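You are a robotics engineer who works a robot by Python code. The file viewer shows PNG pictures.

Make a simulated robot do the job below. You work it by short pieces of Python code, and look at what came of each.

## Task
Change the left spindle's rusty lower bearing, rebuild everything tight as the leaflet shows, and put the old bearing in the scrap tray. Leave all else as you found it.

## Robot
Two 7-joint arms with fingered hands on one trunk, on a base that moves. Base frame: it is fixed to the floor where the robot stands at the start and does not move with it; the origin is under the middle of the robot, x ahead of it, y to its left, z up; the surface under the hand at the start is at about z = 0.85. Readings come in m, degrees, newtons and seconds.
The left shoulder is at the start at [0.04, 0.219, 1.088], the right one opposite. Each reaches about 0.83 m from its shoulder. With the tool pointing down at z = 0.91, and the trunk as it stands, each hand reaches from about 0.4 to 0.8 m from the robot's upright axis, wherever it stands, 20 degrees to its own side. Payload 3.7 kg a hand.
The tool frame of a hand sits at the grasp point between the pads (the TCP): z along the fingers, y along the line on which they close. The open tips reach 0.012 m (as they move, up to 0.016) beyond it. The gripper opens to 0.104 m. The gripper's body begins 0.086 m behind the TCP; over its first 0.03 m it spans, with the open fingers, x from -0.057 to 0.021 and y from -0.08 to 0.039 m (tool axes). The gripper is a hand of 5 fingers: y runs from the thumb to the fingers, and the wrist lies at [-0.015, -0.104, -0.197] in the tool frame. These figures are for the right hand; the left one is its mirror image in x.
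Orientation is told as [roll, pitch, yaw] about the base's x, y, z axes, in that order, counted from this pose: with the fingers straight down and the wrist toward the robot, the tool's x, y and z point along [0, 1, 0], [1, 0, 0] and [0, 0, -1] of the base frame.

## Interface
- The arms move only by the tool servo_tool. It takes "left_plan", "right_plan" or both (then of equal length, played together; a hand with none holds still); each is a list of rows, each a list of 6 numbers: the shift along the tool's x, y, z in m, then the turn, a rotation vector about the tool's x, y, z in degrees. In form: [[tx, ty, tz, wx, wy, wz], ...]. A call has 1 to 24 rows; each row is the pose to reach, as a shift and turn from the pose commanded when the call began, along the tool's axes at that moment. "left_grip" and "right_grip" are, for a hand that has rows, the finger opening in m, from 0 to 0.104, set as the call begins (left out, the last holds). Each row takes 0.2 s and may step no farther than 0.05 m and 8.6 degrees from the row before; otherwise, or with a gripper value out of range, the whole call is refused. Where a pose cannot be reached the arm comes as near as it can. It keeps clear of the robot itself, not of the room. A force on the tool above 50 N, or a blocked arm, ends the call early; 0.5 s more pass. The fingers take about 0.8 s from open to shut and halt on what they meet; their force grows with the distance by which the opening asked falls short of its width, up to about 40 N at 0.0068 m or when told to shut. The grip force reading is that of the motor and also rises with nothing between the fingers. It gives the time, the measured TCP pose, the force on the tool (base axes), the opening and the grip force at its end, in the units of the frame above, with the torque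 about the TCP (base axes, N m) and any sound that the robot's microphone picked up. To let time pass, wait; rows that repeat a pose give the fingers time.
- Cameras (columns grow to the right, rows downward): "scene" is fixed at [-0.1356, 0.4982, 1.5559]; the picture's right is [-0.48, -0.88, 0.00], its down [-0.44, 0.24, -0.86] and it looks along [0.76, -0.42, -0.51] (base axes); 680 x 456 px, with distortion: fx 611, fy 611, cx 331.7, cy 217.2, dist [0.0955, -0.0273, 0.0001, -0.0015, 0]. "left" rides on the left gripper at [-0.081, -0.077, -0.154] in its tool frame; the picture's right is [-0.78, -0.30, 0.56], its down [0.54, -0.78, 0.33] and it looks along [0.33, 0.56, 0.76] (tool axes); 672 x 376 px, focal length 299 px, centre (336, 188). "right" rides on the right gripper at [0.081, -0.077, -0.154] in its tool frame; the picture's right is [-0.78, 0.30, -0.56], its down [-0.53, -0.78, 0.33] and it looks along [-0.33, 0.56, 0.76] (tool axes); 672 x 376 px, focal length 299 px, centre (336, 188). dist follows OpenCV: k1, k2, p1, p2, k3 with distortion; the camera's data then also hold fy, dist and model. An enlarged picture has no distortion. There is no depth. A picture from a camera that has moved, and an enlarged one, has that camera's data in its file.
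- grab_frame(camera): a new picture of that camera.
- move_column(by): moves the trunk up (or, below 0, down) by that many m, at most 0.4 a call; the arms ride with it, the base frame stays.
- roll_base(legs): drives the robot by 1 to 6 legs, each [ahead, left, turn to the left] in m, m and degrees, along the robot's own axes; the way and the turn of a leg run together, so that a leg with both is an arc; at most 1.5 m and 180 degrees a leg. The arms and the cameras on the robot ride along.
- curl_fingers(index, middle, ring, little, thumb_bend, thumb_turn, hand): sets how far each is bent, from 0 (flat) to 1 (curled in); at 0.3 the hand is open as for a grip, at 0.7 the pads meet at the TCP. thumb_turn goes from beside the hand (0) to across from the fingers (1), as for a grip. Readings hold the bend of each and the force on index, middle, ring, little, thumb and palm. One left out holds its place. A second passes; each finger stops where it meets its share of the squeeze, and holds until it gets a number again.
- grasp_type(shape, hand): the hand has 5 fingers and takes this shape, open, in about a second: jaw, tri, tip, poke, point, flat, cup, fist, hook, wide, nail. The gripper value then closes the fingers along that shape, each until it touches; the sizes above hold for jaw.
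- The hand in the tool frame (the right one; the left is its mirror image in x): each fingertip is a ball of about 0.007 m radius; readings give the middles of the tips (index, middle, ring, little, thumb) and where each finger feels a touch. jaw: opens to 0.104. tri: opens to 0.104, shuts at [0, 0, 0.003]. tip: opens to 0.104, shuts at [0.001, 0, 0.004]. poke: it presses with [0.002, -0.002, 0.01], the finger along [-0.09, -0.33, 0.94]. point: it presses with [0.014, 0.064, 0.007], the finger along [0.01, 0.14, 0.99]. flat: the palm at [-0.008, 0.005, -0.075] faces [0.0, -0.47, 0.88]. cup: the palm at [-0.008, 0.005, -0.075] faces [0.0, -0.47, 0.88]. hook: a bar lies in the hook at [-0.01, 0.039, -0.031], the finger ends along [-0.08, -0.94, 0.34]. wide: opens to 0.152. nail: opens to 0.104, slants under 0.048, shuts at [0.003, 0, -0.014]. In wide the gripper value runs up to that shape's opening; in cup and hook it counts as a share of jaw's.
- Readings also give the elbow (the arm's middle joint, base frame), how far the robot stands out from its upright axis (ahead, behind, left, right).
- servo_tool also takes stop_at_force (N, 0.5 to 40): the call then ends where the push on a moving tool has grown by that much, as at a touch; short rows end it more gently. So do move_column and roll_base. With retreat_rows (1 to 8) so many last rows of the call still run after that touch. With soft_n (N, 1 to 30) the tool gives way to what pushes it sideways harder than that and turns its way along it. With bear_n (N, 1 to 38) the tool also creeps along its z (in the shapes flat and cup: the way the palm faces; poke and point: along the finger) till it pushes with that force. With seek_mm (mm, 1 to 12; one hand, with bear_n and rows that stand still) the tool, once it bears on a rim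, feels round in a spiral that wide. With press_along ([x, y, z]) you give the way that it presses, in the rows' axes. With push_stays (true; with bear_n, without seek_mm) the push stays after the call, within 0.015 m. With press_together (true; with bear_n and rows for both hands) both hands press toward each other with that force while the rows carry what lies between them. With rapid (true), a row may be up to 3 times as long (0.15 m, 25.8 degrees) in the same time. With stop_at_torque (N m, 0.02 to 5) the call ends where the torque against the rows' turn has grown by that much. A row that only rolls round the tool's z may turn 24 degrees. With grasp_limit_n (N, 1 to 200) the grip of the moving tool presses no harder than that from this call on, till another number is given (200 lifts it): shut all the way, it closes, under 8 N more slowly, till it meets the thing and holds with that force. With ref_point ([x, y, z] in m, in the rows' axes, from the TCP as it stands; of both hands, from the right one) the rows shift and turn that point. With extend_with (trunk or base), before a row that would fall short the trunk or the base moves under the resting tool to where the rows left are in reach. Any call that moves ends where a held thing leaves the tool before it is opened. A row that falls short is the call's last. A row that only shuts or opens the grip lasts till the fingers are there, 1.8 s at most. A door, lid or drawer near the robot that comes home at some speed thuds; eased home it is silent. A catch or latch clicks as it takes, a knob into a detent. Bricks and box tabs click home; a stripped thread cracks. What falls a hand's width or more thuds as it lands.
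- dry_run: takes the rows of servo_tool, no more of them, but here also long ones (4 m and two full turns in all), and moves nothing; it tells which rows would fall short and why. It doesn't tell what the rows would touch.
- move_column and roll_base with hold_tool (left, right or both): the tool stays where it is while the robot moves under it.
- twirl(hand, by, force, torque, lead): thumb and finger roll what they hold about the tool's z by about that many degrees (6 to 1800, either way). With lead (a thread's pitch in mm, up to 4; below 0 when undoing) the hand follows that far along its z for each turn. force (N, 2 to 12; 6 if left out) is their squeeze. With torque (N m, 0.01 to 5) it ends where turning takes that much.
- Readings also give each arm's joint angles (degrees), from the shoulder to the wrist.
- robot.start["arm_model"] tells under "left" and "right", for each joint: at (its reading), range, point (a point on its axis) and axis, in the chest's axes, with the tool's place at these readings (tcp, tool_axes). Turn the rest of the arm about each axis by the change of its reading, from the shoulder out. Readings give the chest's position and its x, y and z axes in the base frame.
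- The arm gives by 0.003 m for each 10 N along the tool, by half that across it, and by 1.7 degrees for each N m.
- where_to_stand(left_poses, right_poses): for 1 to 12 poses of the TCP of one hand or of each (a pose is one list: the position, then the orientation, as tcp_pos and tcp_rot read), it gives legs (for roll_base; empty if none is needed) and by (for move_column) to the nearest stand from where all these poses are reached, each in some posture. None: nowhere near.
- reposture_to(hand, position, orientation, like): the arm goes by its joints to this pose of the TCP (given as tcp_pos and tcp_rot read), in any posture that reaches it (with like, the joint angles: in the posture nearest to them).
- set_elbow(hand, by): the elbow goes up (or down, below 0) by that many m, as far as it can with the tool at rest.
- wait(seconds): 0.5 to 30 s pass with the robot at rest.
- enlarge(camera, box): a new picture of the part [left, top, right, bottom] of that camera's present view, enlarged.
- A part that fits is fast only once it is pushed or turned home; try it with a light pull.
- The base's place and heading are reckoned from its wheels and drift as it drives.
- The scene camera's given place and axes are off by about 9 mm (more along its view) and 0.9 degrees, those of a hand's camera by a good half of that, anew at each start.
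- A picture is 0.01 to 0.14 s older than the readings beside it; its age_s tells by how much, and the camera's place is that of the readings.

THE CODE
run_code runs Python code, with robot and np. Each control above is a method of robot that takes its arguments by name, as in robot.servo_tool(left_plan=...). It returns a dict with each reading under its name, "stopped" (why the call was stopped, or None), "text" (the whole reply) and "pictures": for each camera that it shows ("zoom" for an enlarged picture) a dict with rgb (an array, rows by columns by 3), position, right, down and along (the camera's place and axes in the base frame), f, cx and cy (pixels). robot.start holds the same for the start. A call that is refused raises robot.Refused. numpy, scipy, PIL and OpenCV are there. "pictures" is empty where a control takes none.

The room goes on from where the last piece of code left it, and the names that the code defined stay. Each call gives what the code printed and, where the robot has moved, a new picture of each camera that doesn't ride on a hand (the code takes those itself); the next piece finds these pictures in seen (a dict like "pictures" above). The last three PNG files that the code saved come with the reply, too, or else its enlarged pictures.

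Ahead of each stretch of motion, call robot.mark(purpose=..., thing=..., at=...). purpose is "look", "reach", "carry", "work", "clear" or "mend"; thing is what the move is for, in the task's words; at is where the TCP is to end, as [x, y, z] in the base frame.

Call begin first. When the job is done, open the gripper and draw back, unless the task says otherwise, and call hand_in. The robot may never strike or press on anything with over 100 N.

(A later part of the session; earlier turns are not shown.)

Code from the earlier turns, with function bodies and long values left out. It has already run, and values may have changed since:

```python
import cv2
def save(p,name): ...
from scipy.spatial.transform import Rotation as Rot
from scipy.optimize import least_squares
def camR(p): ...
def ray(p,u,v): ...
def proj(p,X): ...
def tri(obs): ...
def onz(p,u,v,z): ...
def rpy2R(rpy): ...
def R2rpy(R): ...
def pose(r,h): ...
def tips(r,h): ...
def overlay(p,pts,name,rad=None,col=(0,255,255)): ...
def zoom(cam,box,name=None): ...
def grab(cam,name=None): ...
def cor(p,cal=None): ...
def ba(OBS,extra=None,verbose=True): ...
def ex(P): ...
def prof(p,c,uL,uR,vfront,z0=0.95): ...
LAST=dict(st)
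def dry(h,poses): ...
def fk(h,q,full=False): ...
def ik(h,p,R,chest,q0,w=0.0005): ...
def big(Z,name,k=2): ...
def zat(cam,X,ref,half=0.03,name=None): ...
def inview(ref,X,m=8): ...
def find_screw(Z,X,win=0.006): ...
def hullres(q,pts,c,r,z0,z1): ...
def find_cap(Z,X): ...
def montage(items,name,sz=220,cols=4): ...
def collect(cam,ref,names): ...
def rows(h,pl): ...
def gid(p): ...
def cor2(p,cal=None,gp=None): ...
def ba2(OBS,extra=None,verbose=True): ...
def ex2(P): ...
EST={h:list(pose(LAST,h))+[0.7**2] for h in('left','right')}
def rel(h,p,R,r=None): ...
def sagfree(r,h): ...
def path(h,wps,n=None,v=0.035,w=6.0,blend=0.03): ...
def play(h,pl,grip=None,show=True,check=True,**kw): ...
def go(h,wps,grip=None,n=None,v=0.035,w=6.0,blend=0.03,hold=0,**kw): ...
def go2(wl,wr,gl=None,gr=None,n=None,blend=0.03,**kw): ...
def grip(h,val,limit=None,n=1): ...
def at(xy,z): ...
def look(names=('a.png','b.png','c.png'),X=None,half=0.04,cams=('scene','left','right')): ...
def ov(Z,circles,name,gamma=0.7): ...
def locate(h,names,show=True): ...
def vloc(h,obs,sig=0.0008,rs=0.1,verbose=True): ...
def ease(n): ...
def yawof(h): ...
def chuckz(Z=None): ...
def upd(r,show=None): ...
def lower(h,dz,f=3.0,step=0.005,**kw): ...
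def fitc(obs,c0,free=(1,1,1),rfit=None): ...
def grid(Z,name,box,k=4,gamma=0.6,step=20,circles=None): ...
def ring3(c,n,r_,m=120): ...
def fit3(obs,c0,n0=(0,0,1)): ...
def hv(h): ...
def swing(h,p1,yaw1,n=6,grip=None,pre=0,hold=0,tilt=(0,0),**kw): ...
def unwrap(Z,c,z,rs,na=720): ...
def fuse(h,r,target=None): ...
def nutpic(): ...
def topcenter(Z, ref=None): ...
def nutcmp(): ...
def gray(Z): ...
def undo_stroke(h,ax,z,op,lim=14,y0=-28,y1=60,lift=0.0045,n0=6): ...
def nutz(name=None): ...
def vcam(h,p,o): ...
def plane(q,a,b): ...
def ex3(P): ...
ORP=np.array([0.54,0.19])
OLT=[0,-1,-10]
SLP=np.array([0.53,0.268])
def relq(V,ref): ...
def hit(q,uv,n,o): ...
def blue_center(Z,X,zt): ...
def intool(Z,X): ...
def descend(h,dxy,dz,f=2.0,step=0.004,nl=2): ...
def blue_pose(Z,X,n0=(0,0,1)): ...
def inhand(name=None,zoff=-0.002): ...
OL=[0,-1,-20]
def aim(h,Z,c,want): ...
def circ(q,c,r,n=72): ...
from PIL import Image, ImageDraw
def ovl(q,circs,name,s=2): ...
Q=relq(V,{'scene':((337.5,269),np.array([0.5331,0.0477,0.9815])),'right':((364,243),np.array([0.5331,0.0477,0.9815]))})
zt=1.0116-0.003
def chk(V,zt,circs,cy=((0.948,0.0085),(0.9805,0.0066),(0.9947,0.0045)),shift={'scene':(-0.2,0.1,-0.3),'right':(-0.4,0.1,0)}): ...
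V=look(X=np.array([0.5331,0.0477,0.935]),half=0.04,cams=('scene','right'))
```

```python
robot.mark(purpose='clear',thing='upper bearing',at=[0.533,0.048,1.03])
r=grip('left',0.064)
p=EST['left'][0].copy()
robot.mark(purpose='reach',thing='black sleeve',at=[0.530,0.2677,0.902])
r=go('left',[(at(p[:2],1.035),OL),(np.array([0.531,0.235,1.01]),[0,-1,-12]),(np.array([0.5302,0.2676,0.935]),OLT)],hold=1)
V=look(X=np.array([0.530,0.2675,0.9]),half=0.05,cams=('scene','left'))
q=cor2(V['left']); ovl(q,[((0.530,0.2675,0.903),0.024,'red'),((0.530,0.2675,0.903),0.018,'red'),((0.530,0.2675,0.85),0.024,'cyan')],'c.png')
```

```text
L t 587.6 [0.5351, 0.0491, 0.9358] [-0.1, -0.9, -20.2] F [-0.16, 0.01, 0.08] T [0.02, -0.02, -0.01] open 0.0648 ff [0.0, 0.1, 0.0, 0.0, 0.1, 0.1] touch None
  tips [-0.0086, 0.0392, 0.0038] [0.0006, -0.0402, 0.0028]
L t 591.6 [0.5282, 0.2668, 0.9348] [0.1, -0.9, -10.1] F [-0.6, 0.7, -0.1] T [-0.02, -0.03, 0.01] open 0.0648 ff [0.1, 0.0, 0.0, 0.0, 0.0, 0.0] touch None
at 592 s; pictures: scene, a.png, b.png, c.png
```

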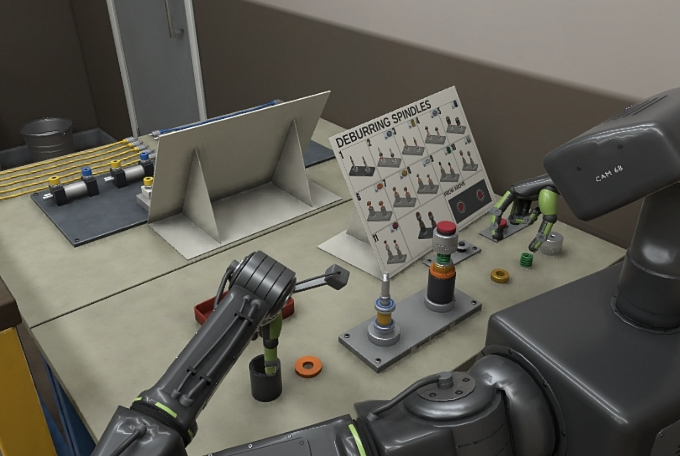

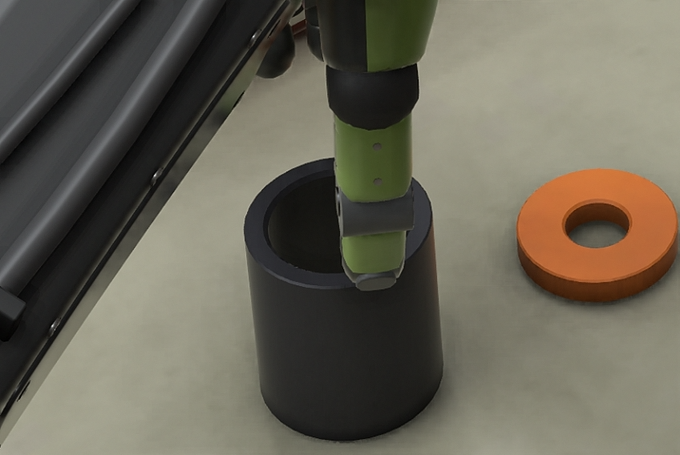

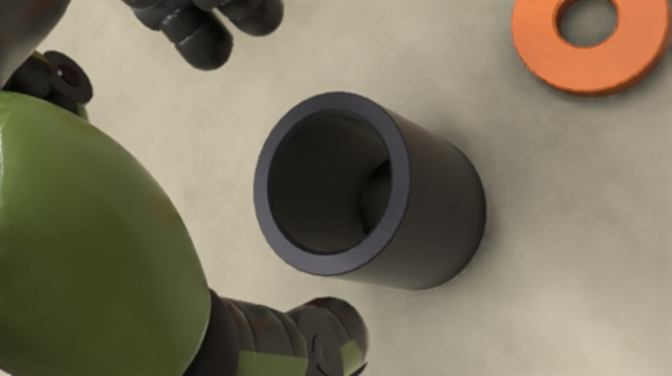

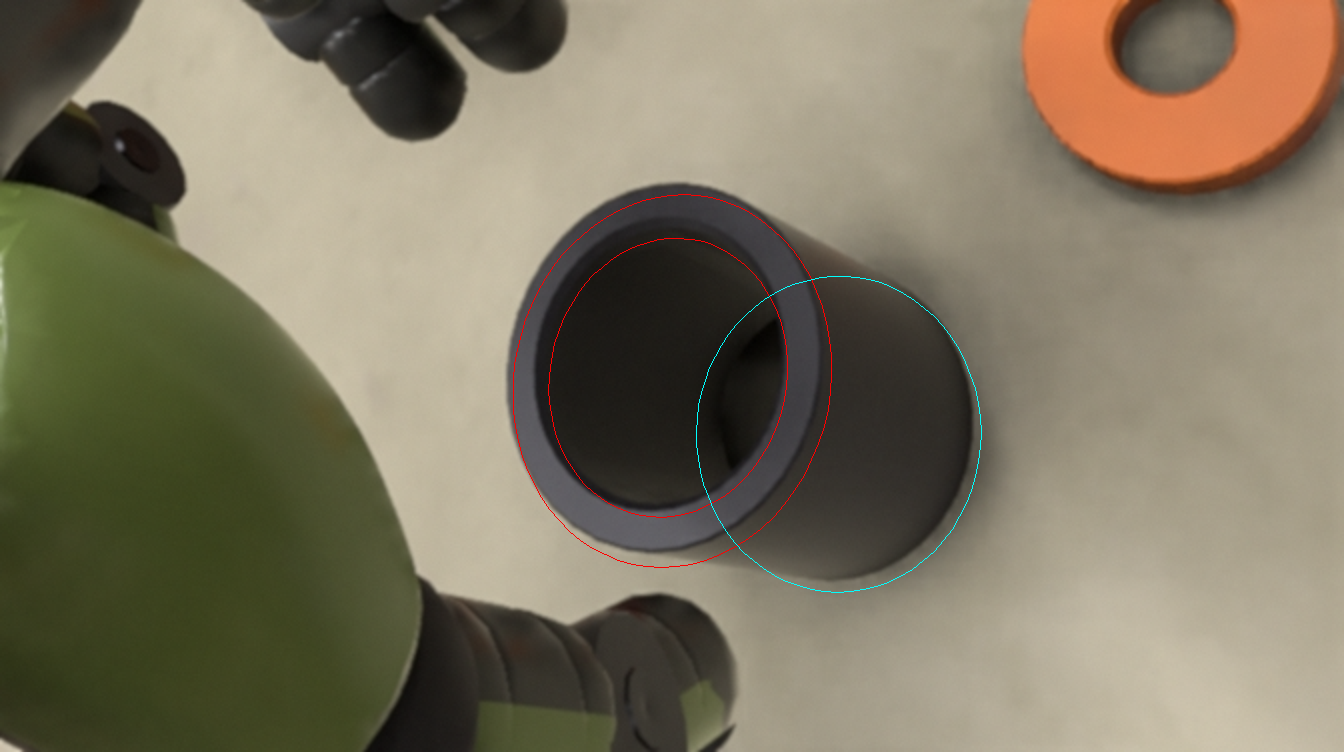

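```python
pts=[(338,92),(254,188),(326,275),(410,180),(275,125),(388,110),(275,250),(385,245)]
c,res=fitc([(q,0.0238,0,pts)],(0.530,0.2675,0.903),free=(1,1,0)); print(c,res)
w=aim('left',V['left'],c,(-0.0013,0.0012)); print(EST['left'][0], SLP)
```

```text
[0.5322 0.2672 0.903 ] [-0.3  0.   0.3 -0.2  0.1  0.6  0.1 -0.1]
in tool [-0.2  2.8 32.1] shift [  2.3   0.8 -29.1]
[0.5297 0.2674 0.935 ] [0.53  0.268]
at 592 s; pictures: none, as the robot has not moved
```

```python
p=EST['left'][0].copy(); t=np.array([p[0]+0.0021,p[1]+0.0007,0.900])
r=go('left',[(at(t[:2],0.918),OLT),(t,OLT)],v=0.012,blend=0.005,hold=1)
r=grip('left',0.0,limit=16)
robot.mark(purpose='carry',thing='black sleeve over the bearings',at=[0.5338,0.0485,0.930])
p=EST['left'][0].copy(); Rk=EST['left'][1].copy()
r=play('left',[(p+[0,0,z],Rk) for z in (0.003,0.009,0.018)])
V=look(X=np.array([0.531,0.268,0.9]),half=0.05,cams=('scene','left'))
```

```text
L t 593.2 [0.5318, 0.2687, 0.9015] [0.1, -0.9, -10.1] F [0.1, 0.4, 0.6] T [-0.01, 0.0, -0.04] open 0.0648 ff [0.0, 0.1, 0.0, 0.0, 0.0, 0.1] touch None
L t 594.7 [0.5322, 0.2685, 0.9015] [0.1, -0.9, -10.1] F [0.01, -0.22, 0.18] T [-0.01, 0.02, 0.02] open 0.0416 ff [1.9, 1.4, 0.1, 0.0, 3.1, 0.1] touch [[-0.0066, 0.0191, 0.004], [0.0074, 0.0189, 0.004], None, None, [0.0014, -0.0266, 0.0031]]
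  tips [-0.0088, 0.0235, 0.0041] [-0.0003, -0.0344, 0.0025]
L t 595.8 [0.5325, 0.2691, 0.9182] [0.1, -0.9, -10.1] F [-0.1, 0.5, -2.8] T [0.0, 0.0, 0.01] open 0.0363 ff [7.7, 7.9, 0.0, 0.1, 14.9, 0.1] touch [[-0.0074, 0.0188, 0.0042], [0.0079, 0.0186, 0.0041], None, None, [0.0011, -0.0272, 0.0027]]
at 596 s; pictures: scene, a.png, b.png
```

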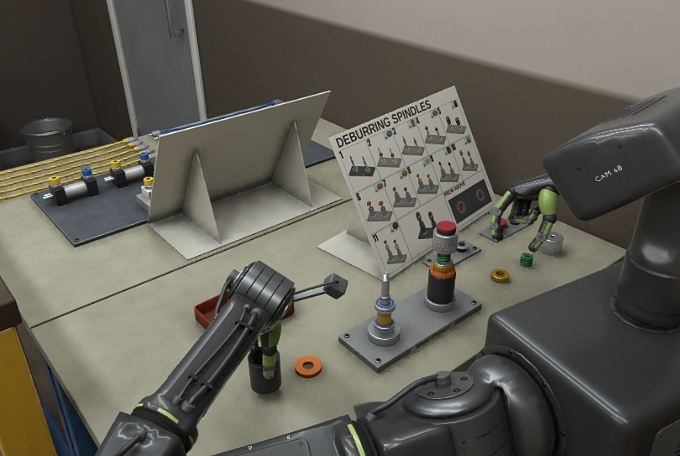

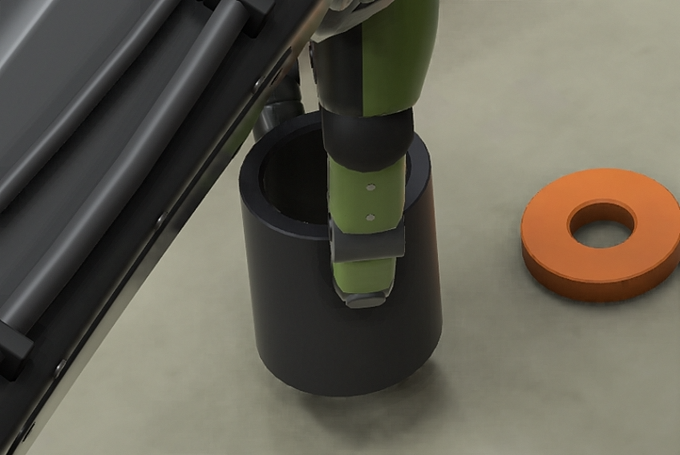

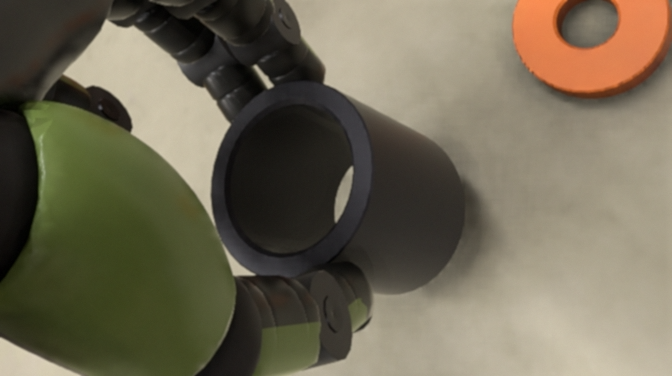

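```python
T=np.array([0.5366,0.0478])
r=go('left',[(np.array([0.533,0.262,0.99]),[0,-1,-11]),(np.array([0.536,0.14,1.07]),[0,-1,-17]),(at(T,1.07),OL),(at(T,1.03),OL),(at(T,0.993),OL)],v=0.028,blend=0.015,hold=1)
V=look(X=np.array([0.5331,0.0477,0.955]),half=0.055,cams=('scene','right','left'))
zb=LAST['left_tcp_pos'][2]-0.0515
chk(V,zb,[(0,0.0238),(0.053,0.0238)],cy=((0.9247,0.0175),(0.885,0.0175)))
```

```text
L t 600.6 [0.5379, 0.0477, 0.9939] [0.2, -1.2, -19.7] F [-0.5, -0.5, -3.5] T [-0.01, 0.02, 0.01] open 0.0368 ff [7.0, 8.5, 0.0, 0.0, 15.3, 0.0] touch [[-0.0066, 0.0192, 0.0044], [0.0081, 0.0185, 0.0039], None, None, [0.0014, -0.0269, 0.0024]]
at 601 s; pictures: scene, a.png, b.png, c.png
```

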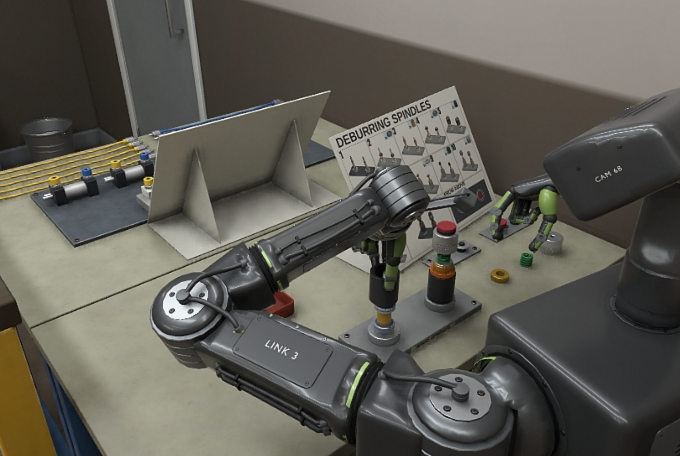

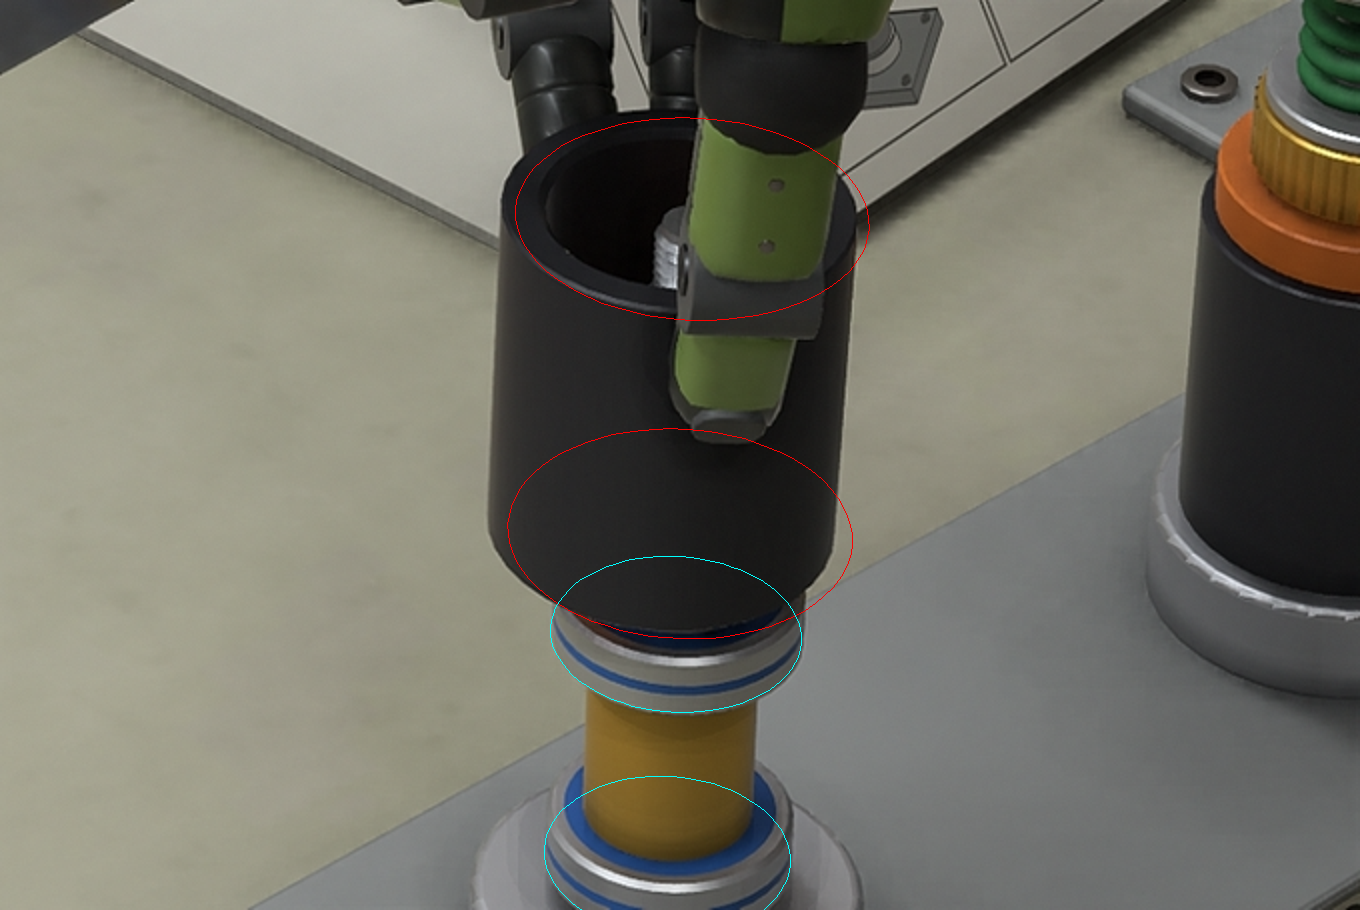

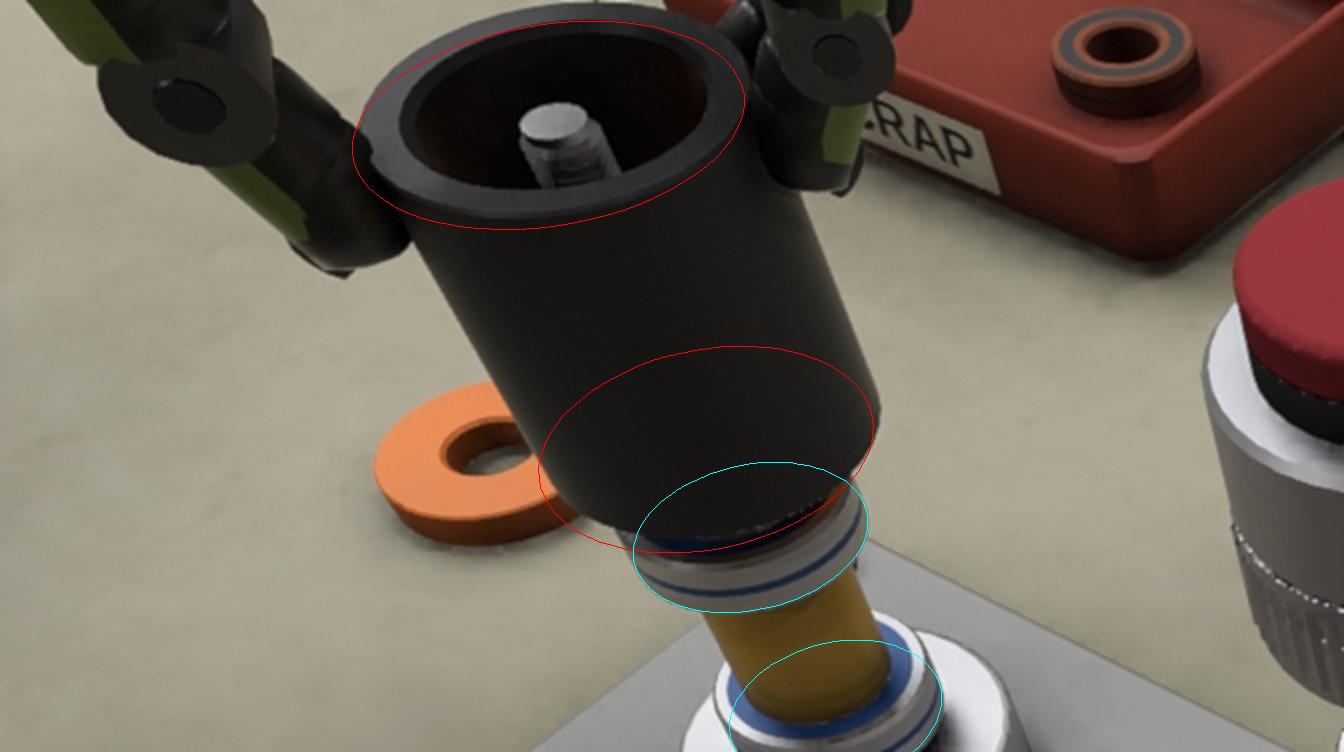

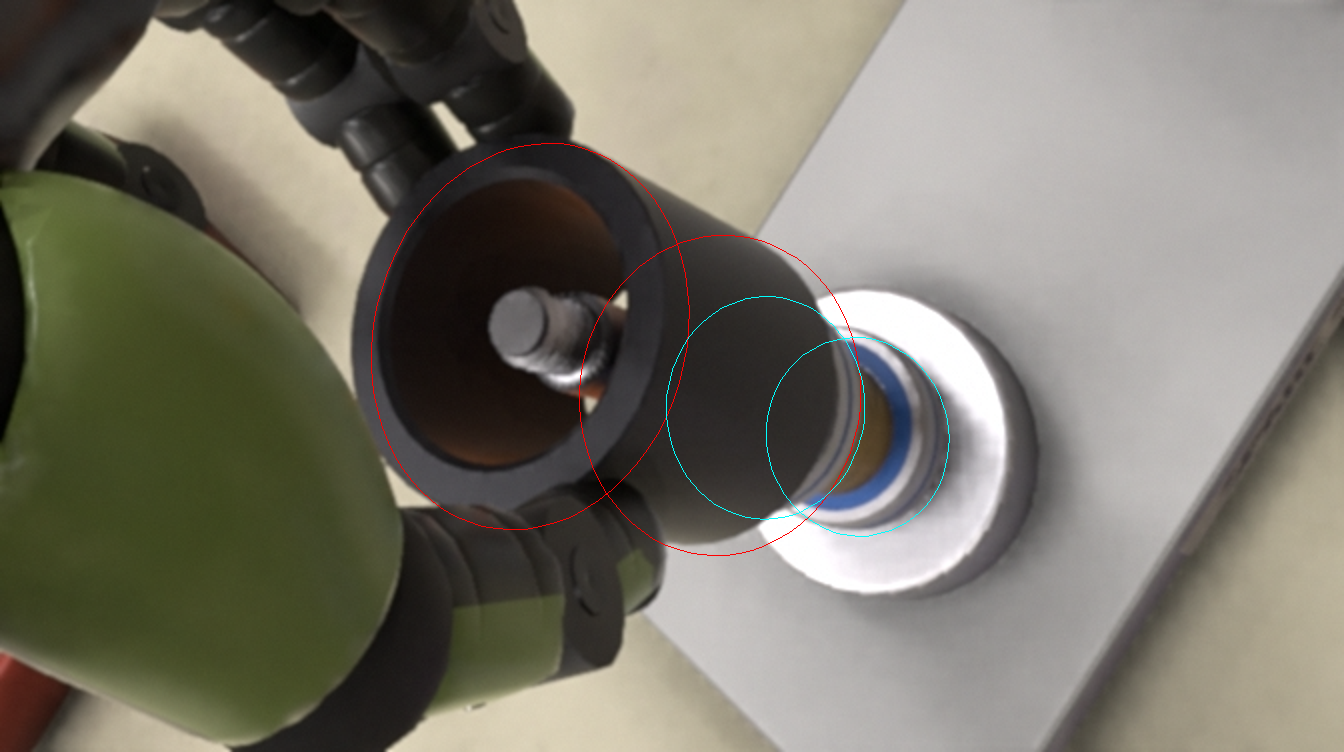

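```python
SHIFT={'scene':(-0.2,0.1,-0.3),'right':(-0.4,0.1,0)}
def qs(V,k):
    q=dict(cor2(V[k])); q['position']=q['position']+np.array(SHIFT.get(k,(0,0,0)))/1000; return q
def silfit(V,pts,z0,r0,tilt=False,s=2):
    """pts: {cam:[(u,v)..]} silhouette points in s-times pixels; axis through (x,y,z0)"""
    R_=[]
    for k,P in pts.items():
        q=qs(V,k)
        for u,v in P: R_.append(ray(q,u/s-0.5,v/s-0.5))
    def f(x):
        a=np.array([x[3],x[4],1.]) if tilt else np.array([0,0,1.]); c=np.array([x[0],x[1],z0]); out=[]
        for o,d in R_:
            n=np.cross(d,a); n/=np.linalg.norm(n); out.append((abs((c-o)@n)-x[2])*1000)
        return out
    x0=[0.5331,0.0477,r0]+([0,0] if tilt else [])
    s_=least_squares(f,x0,x_scale=[.001]*3+([.02,.02] if tilt else []))
    print('offset mm',np.round((s_.x[:2]-[0.5331,0.0477])*1000,2),'r',round(s_.x[2]*1000,2),'tilt deg',np.round(np.degrees(s_.x[3:]),1),'res',np.round(s_.fun,1)); return s_.x
a=silfit(V,{'scene':[(489,520),(497,300),(835,540),(851,300)],'right':[(540,458),(450,305),(880,408),(830,265)]},zb,0.024,True)
b=silfit(V,{'scene':[(553,625),(805,625)],'right':[(620,540),(858,490)]},0.93,0.0175)
```

```text
offset mm [2.34 1.46] r 23.93 tilt deg [ 0.2 -1. ] res [-0.   0.1  0.   0.  -0.3  0.3 -0.3  0.2]
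offset mm [-0.13 -0.33] r 17.48 tilt deg [] res [ 0.  0. -0. -0.]
at 601 s; pictures: none, as the robot has not moved
```

```python
p=EST['left'][0].copy(); Rk=EST['left'][1].copy(); Rn=Rot.from_euler('x',-0.9,degrees=True).as_matrix()@Rk
t=p+[-0.0022,-0.0007,-0.006]
r=play('left',[(p+(t-p)*0.6,Rn),(t,Rn),(t,Rn)])
V=look(X=np.array([0.5331,0.0477,0.955]),half=0.055,cams=('scene','right'))
zb=LAST['left_tcp_pos'][2]-0.0515
chk(V,zb,[(0,0.0238),(0.053,0.0238)],cy=((0.9247,0.0175),(0.885,0.0175)))
```

```text
L t 601.4 [0.5345, 0.0477, 0.987] [-1.1, -1.4, -19.7] F [0.6, 1.2, -3.7] T [0.01, -0.04, 0.04] open 0.0368 ff [7.0, 8.6, 0.0, 0.0, 15.3, 0.1] touch [[-0.0065, 0.0188, 0.0041], [0.008, 0.0194, 0.0046], None, None, [0.0022, -0.0273, 0.0032]]
at 601 s; pictures: scene, a.png, b.png
```

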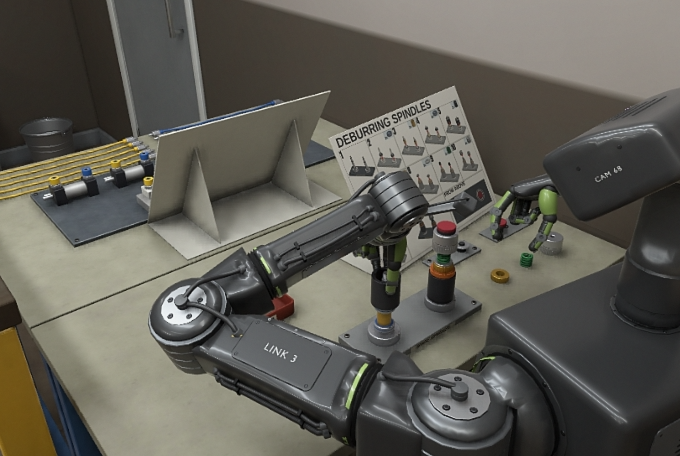

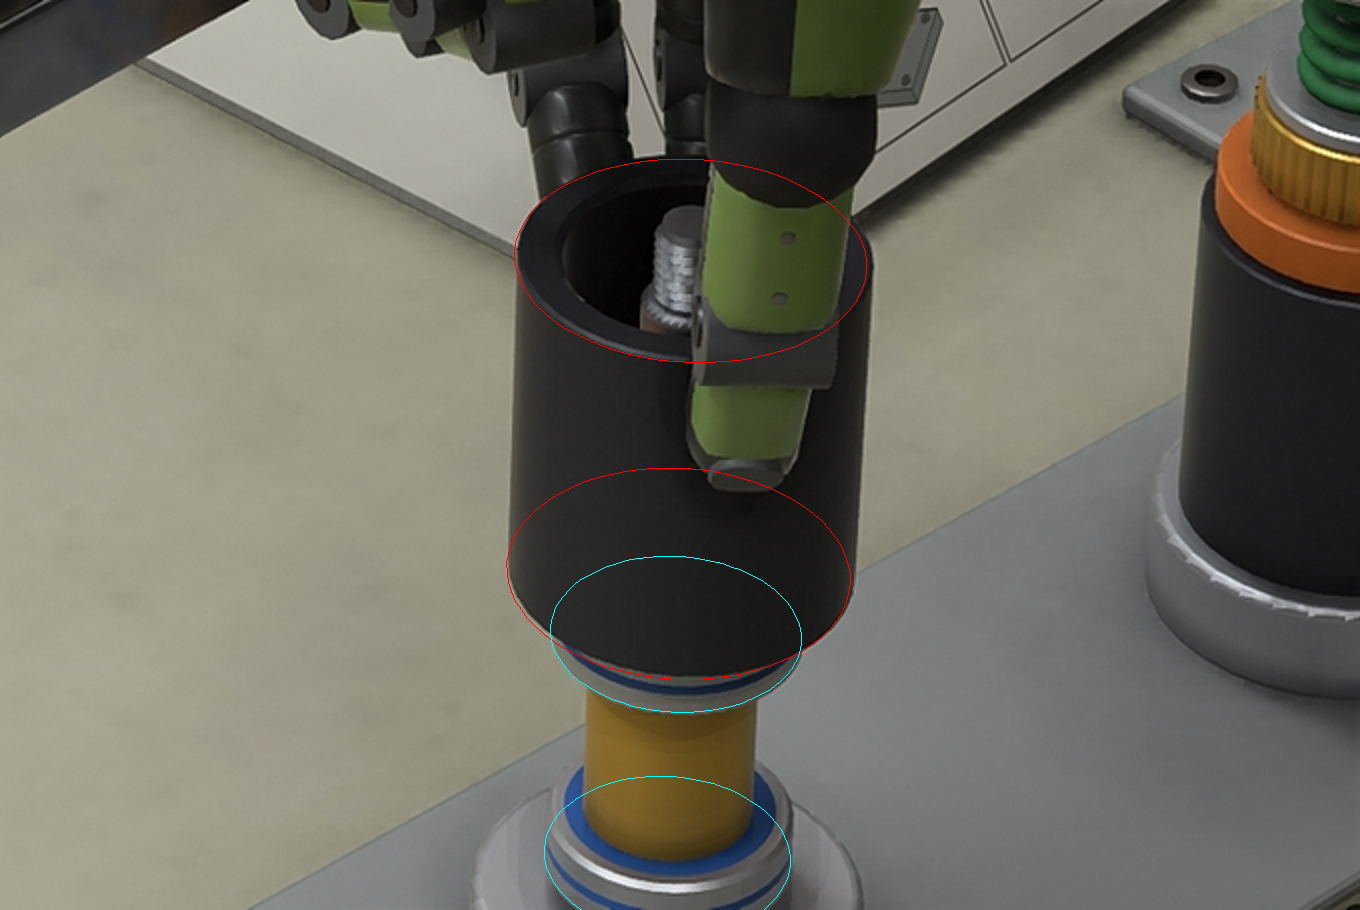

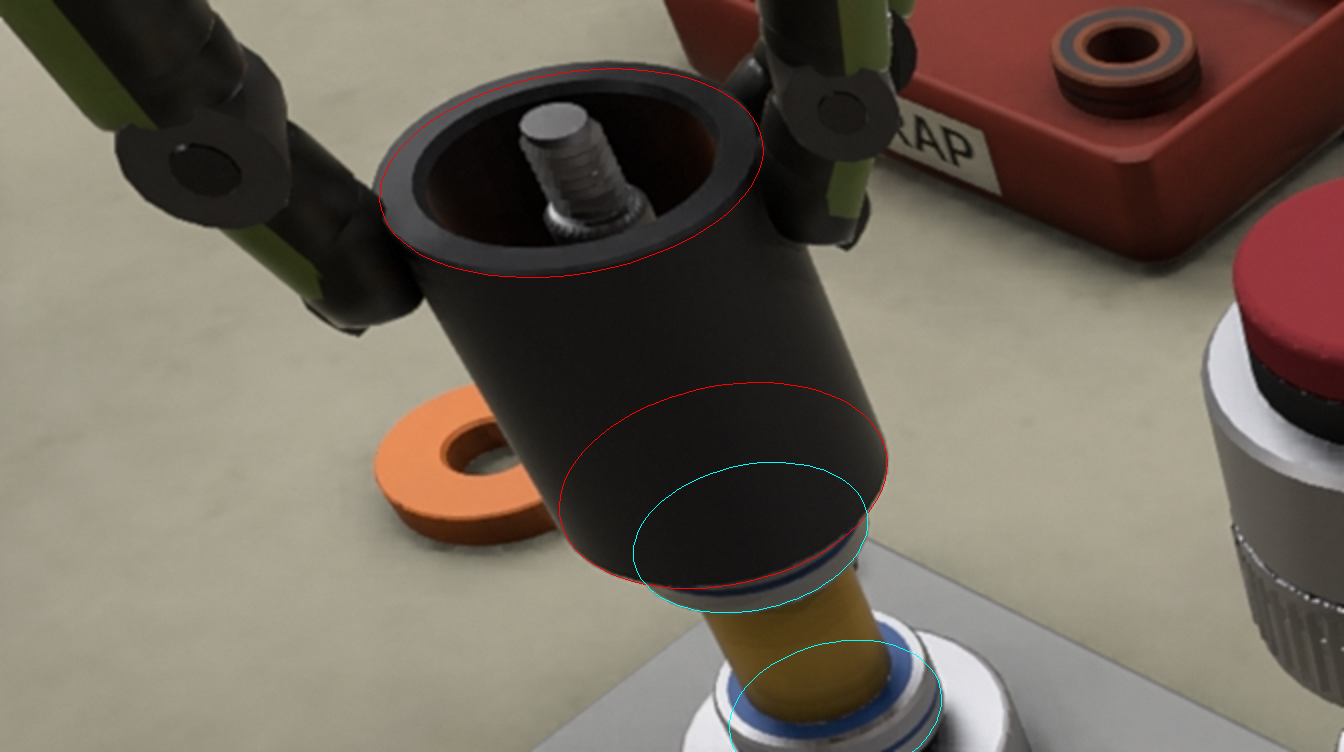

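```python
r=descend('left',np.array([0.0,0.0]),0.061,f=5.0,step=0.004)
V=look(X=np.array([0.5331,0.0477,0.915]),half=0.055,cams=('scene','right'))
chk(V,0.880,[(0,0.0238),(0.053,0.0238)],cy=((0.9337,0.0175),))
```

```text
L t 605.4 [0.5357, 0.047, 0.9297] [-1.1, -1.3, -19.7] F [-0.9, 0.1, -1.5] T [0.02, 0.05, 0.0] open 0.0368 ff [7.2, 8.6, 0.0, 0.0, 15.9, 0.0] touch [[-0.0074, 0.0183, 0.0038], [0.0077, 0.0195, 0.0036], None, None, [0.0001, -0.027, 0.0028]]
STOPPED: stopped in row 16 (left hand): the force on the tool changed by as much as was asked; the commanded pose now lies on the row's line, as far along as t
at 605 s; pictures: scene, a.png, b.png
```

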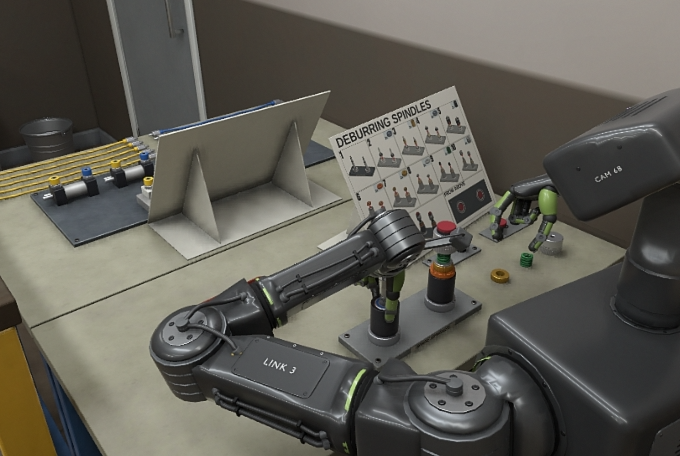

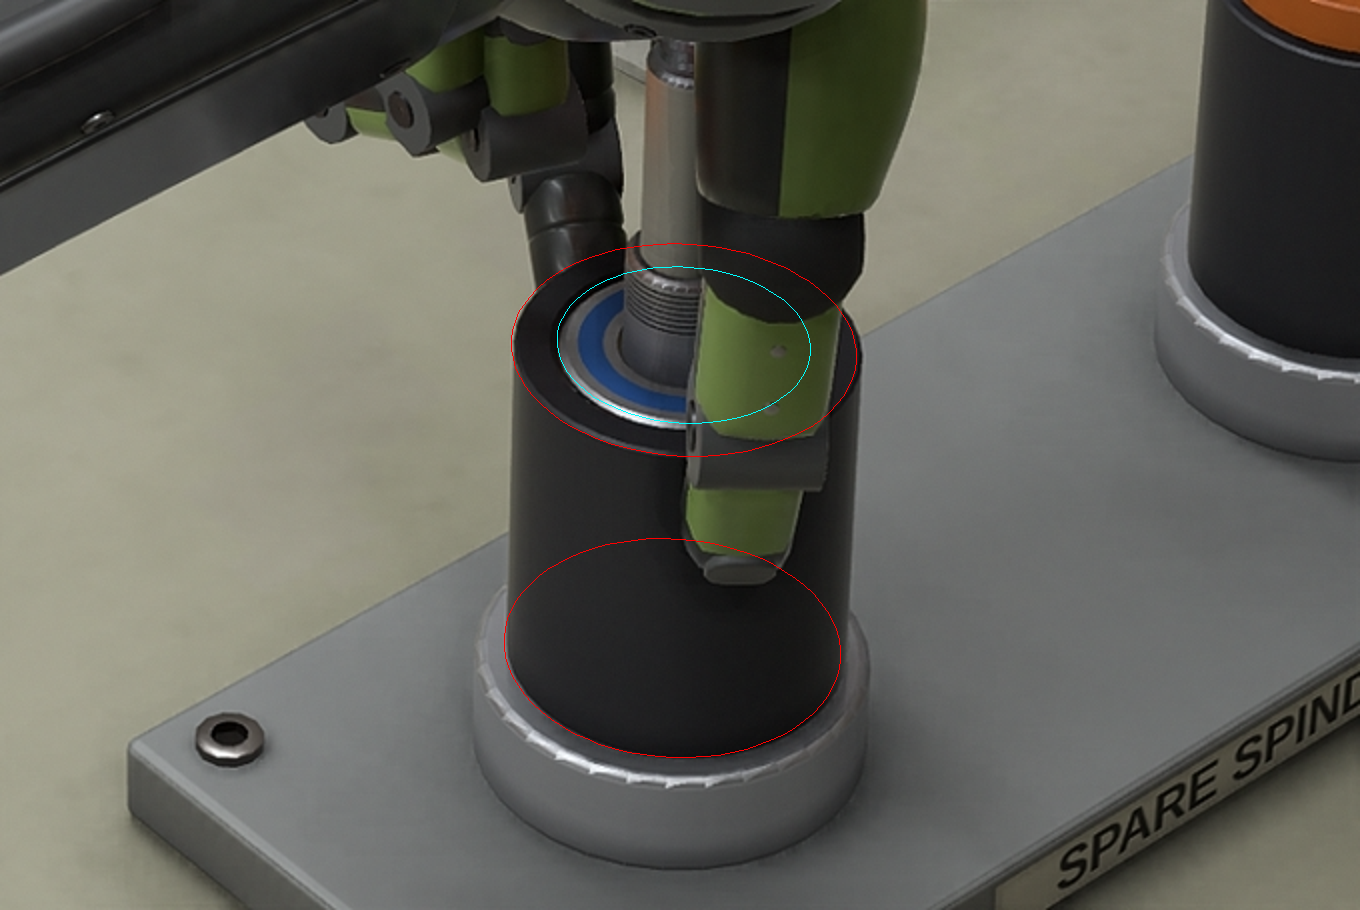

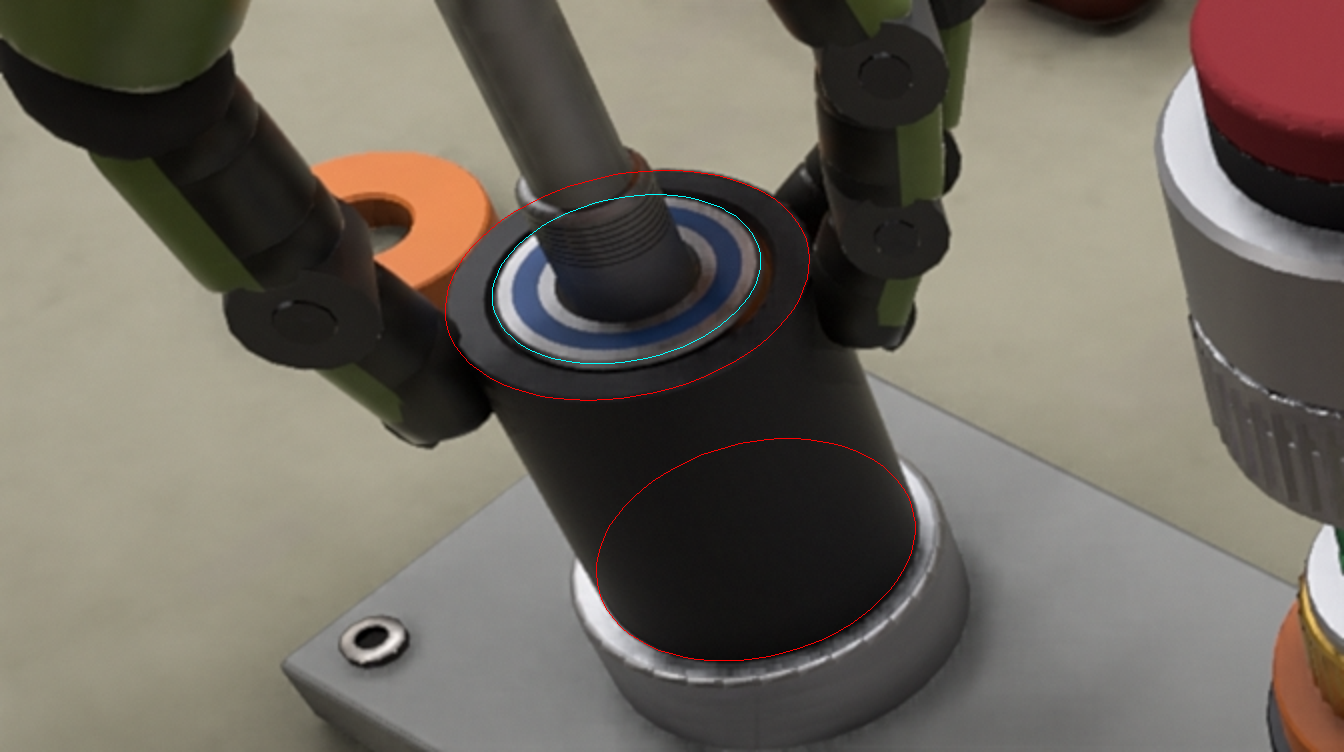

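```python
robot.mark(purpose='clear',thing='black sleeve',at=[0.535,0.048,1.03])
r=grip('left',0.062)
p=EST['left'][0].copy()
robot.mark(purpose='reach',thing='orange ring',at=[0.5407,0.1884,0.862])
r=go('left',[(at(p[:2],1.035),OL),(np.array([0.540,0.175,1.015]),[0,-1,-12]),(np.array([0.5412,0.1886,0.94]),OLT),(np.array([0.5412,0.1886,0.89]),OLT)],hold=1,blend=0.02)
V=look(X=np.array([0.5407,0.1884,0.86]),half=0.04,cams=('scene','left'))
def orange_center(Z,X,zt,show=None):
    q=cor2(Z); im=cv2.GaussianBlur(np.asarray(Z['rgb']).astype(np.float32),(0,0),0.8)
    m=((im[...,0]>1.45*im[...,1])&(im[...,0]>2.0*im[...,2])&(im[...,0]>150)).astype(np.uint8)
    if show: Image.fromarray(m*255).save(show)
    return m
m=orange_center(V['left'],None,0.858)
q=cor2(V['left']); ovl(q,[((0.5407,0.1884,0.858),0.022,'red'),((0.5407,0.1884,0.858),0.009,'red'),((0.5407,0.1884,0.85),0.022,'cyan')],'c.png')
```

```text
L t 606.7 [0.535, 0.0469, 0.9311] [-1.1, -1.4, -19.7] F [-0.07, -0.02, -0.13] T [-0.02, 0.02, -0.01] open 0.0633 ff [0.0, 0.0, 0.0, 0.0, 0.0, 0.1] touch None
  tips [-0.0089, 0.0377, 0.0047] [0.0002, -0.0395, 0.0025]
L t 610.0 [0.5405, 0.1895, 0.89] [-0.2, -1.1, -10.1] F [-0.6, 0.2, -0.2] T [0.0, -0.03, -0.02] open 0.0633 ff [0.0, 0.0, 0.1, 0.0, 0.1, 0.0] touch None
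at 610 s; pictures: scene, a.png, b.png, c.png
```

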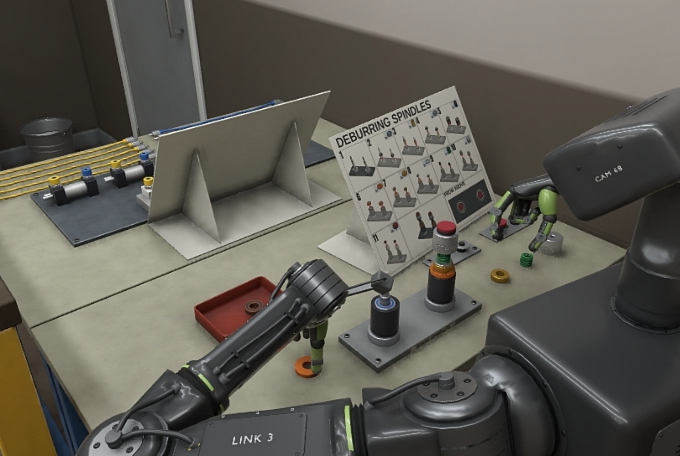

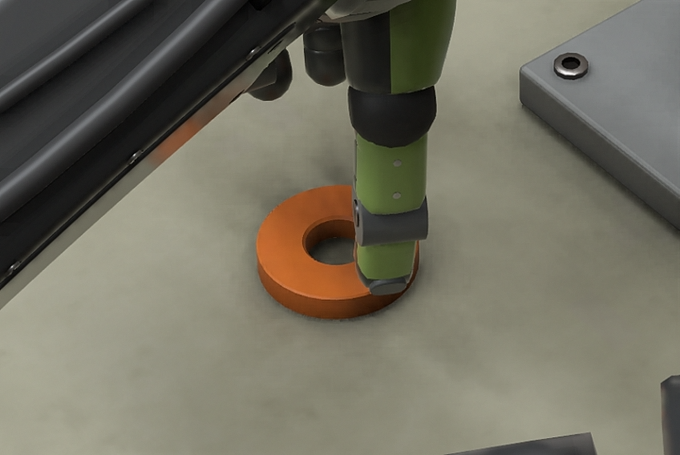

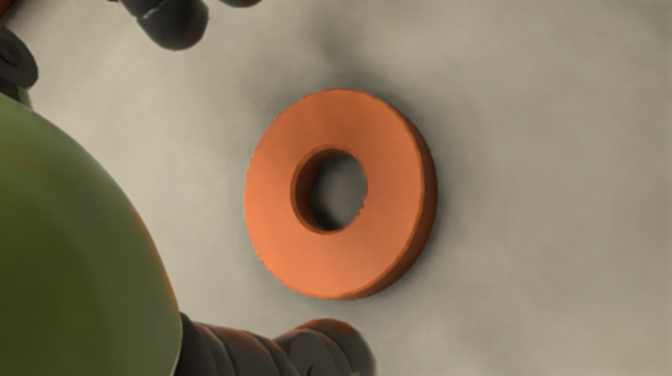

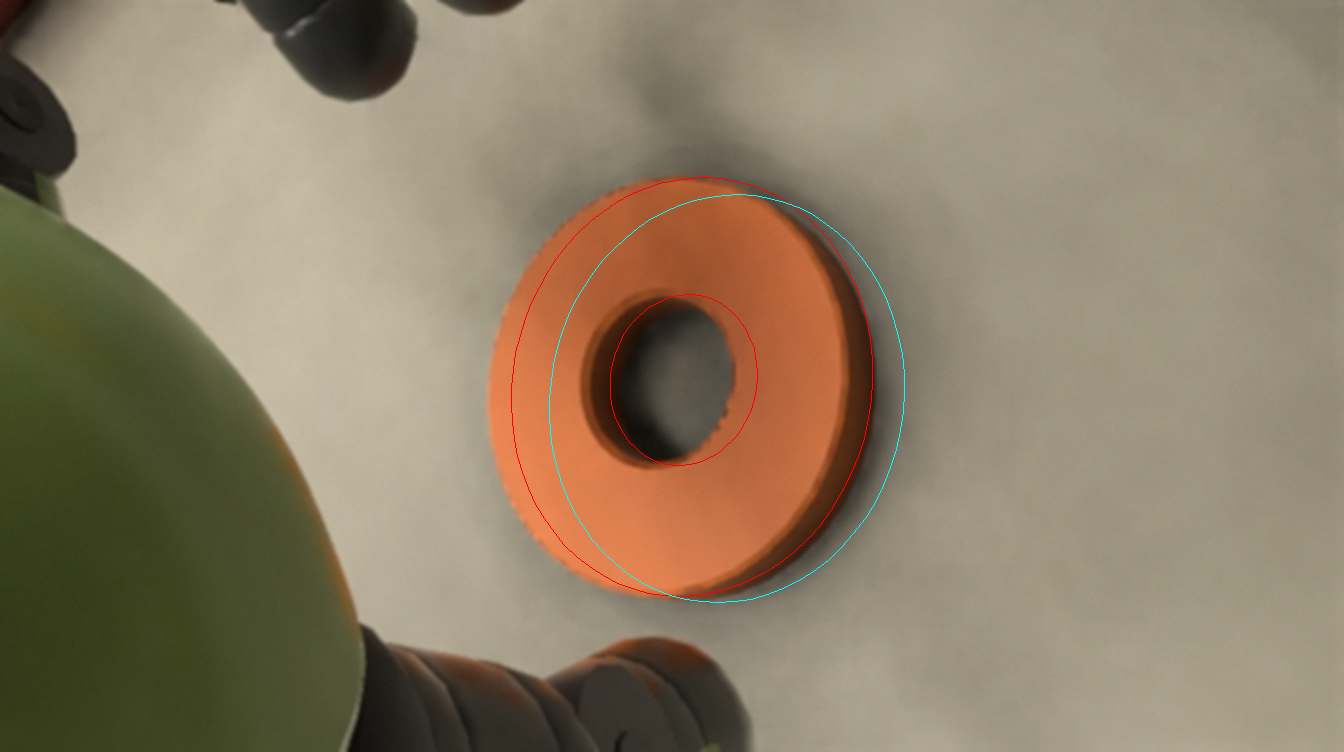

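```python
pts=[(338,88),(245,198),(335,299),(424,185),(275,120),(400,113),(268,265),(400,262)]
c,res=fitc([(q,0.022,0,pts)],(0.5407,0.1884,0.858),free=(1,1,0)); print(c,res)
w=aim('left',V['left'],c,(-0.0013,0.0012)); print(EST['left'][0], ORP)
```

```text
[0.5422 0.1903 0.858 ] [ 0.2  0.3  0.5 -0.2  0.2  0.4 -0.2  0.3]
in tool [ 0.2  1.1 33.6] shift [  0.7   1.3 -30.6]
[0.541  0.1888 0.89  ] [0.54 0.19]
at 610 s; pictures: none, as the robot has not moved
```

```python
r=descend('left',w,0.033,f=2.5,step=0.005)
r=upd(robot.servo_tool(left_plan=[[0]*6]*7,left_grip=0.0,grasp_limit_n=10,bear_n=3),'left'); fuse('left',r); print(r['left_fingertips'])
V=look(X=np.array([0.5415,0.190,0.858]),half=0.035,cams=('scene','left'))
```

```text
L t 612.1 [0.5414, 0.1897, 0.8625] [-0.1, -1.1, -10.1] F [0.4, 0.4, -0.1] T [0.03, 0.05, -0.01] open 0.0624 ff [0.0, 0.0, 0.0, 0.1, 0.1, 0.1] touch None
STOPPED: stopped in row 7 (left hand): the force on the tool changed by as much as was asked; the commanded pose now lies on the row's line, as far along as th
L t 614.9 [0.5414, 0.1898, 0.8627] [-0.1, -1.1, -10.1] F [-0.25, -0.19, 2.96] T [0.0, -0.03, -0.02] open 0.0351 ff [4.9, 5.1, 0.0, 0.0, 9.8, 0.0] touch [[-0.0065, 0.0179, 0.0055], [0.008, 0.0176, 0.0055], None, None, [0.0006, -0.0229, 0.0049]]
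[[-0.0077, 0.0229, 0.0042], [0.0089, 0.0229, 0.004], [0.025, -0.0045, -0.0659], [0.0367, -0.0066, -0.0708], [-0.0006, -0.0279, 0.0029]]
at 615 s; pictures: scene, a.png, b.png
```

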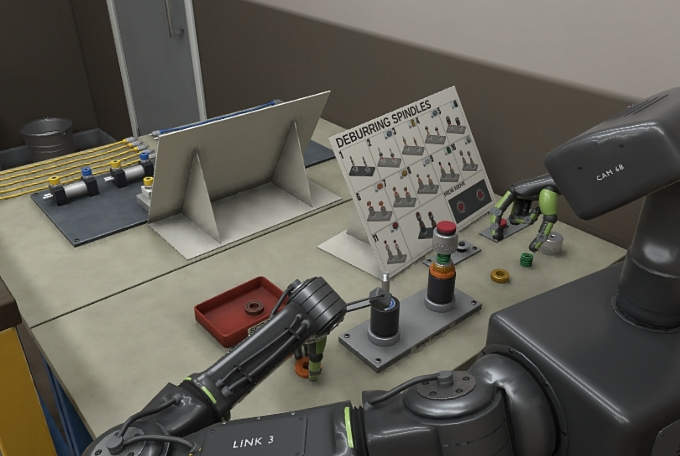

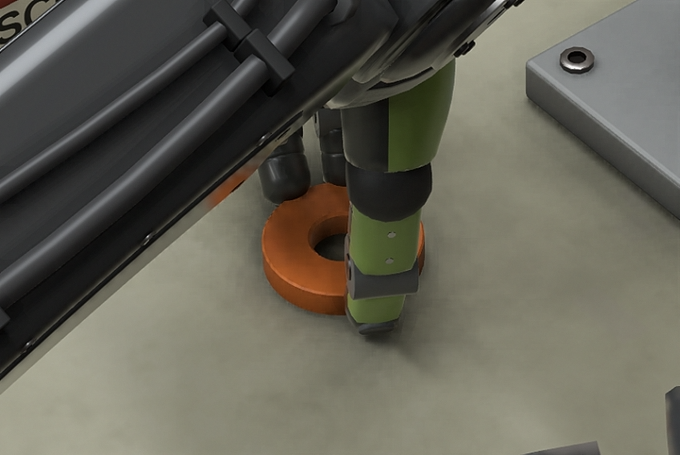

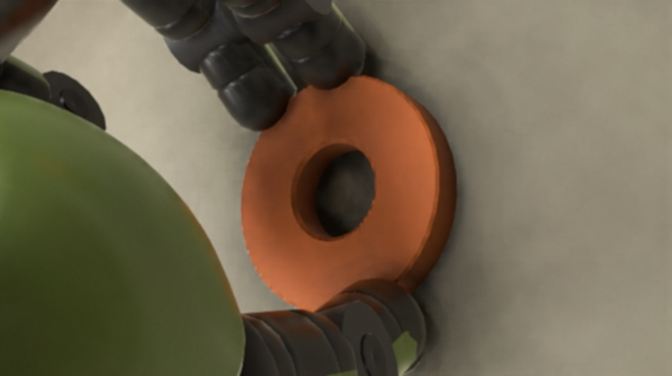

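```python
robot.mark(purpose='carry',thing='orange ring onto the left spindle shaft',at=[0.5355,0.048,0.945])
p=EST['left'][0].copy(); Rk=EST['left'][1].copy()
r=play('left',[(p+[0,0,z],Rk) for z in (0.002,0.006,0.012)]); print(r['left_fingertips'])
V=look(X=np.array([0.5415,0.190,0.868]),half=0.035,cams=('scene','left'))
```

```text
L t 616.5 [0.5422, 0.1898, 0.8728] [-0.1, -1.0, -10.0] F [0.2, -0.4, -1.1] T [0.02, 0.0, 0.0] open 0.0305 ff [0.1, 1.4, 0.0, 0.0, 1.3, 0.0] touch [None, [0.0057, 0.018, 0.0096], None, None, [0.0034, -0.0248, 0.011]]
[[-0.0088, 0.0169, 0.0027], [0.009, 0.0201, 0.0028], [0.0258, -0.005, -0.0638], [0.0371, -0.0059, -0.0693], [-0.0001, -0.0232, 0.0019]]
at 617 s; pictures: scene, a.png, b.png
```

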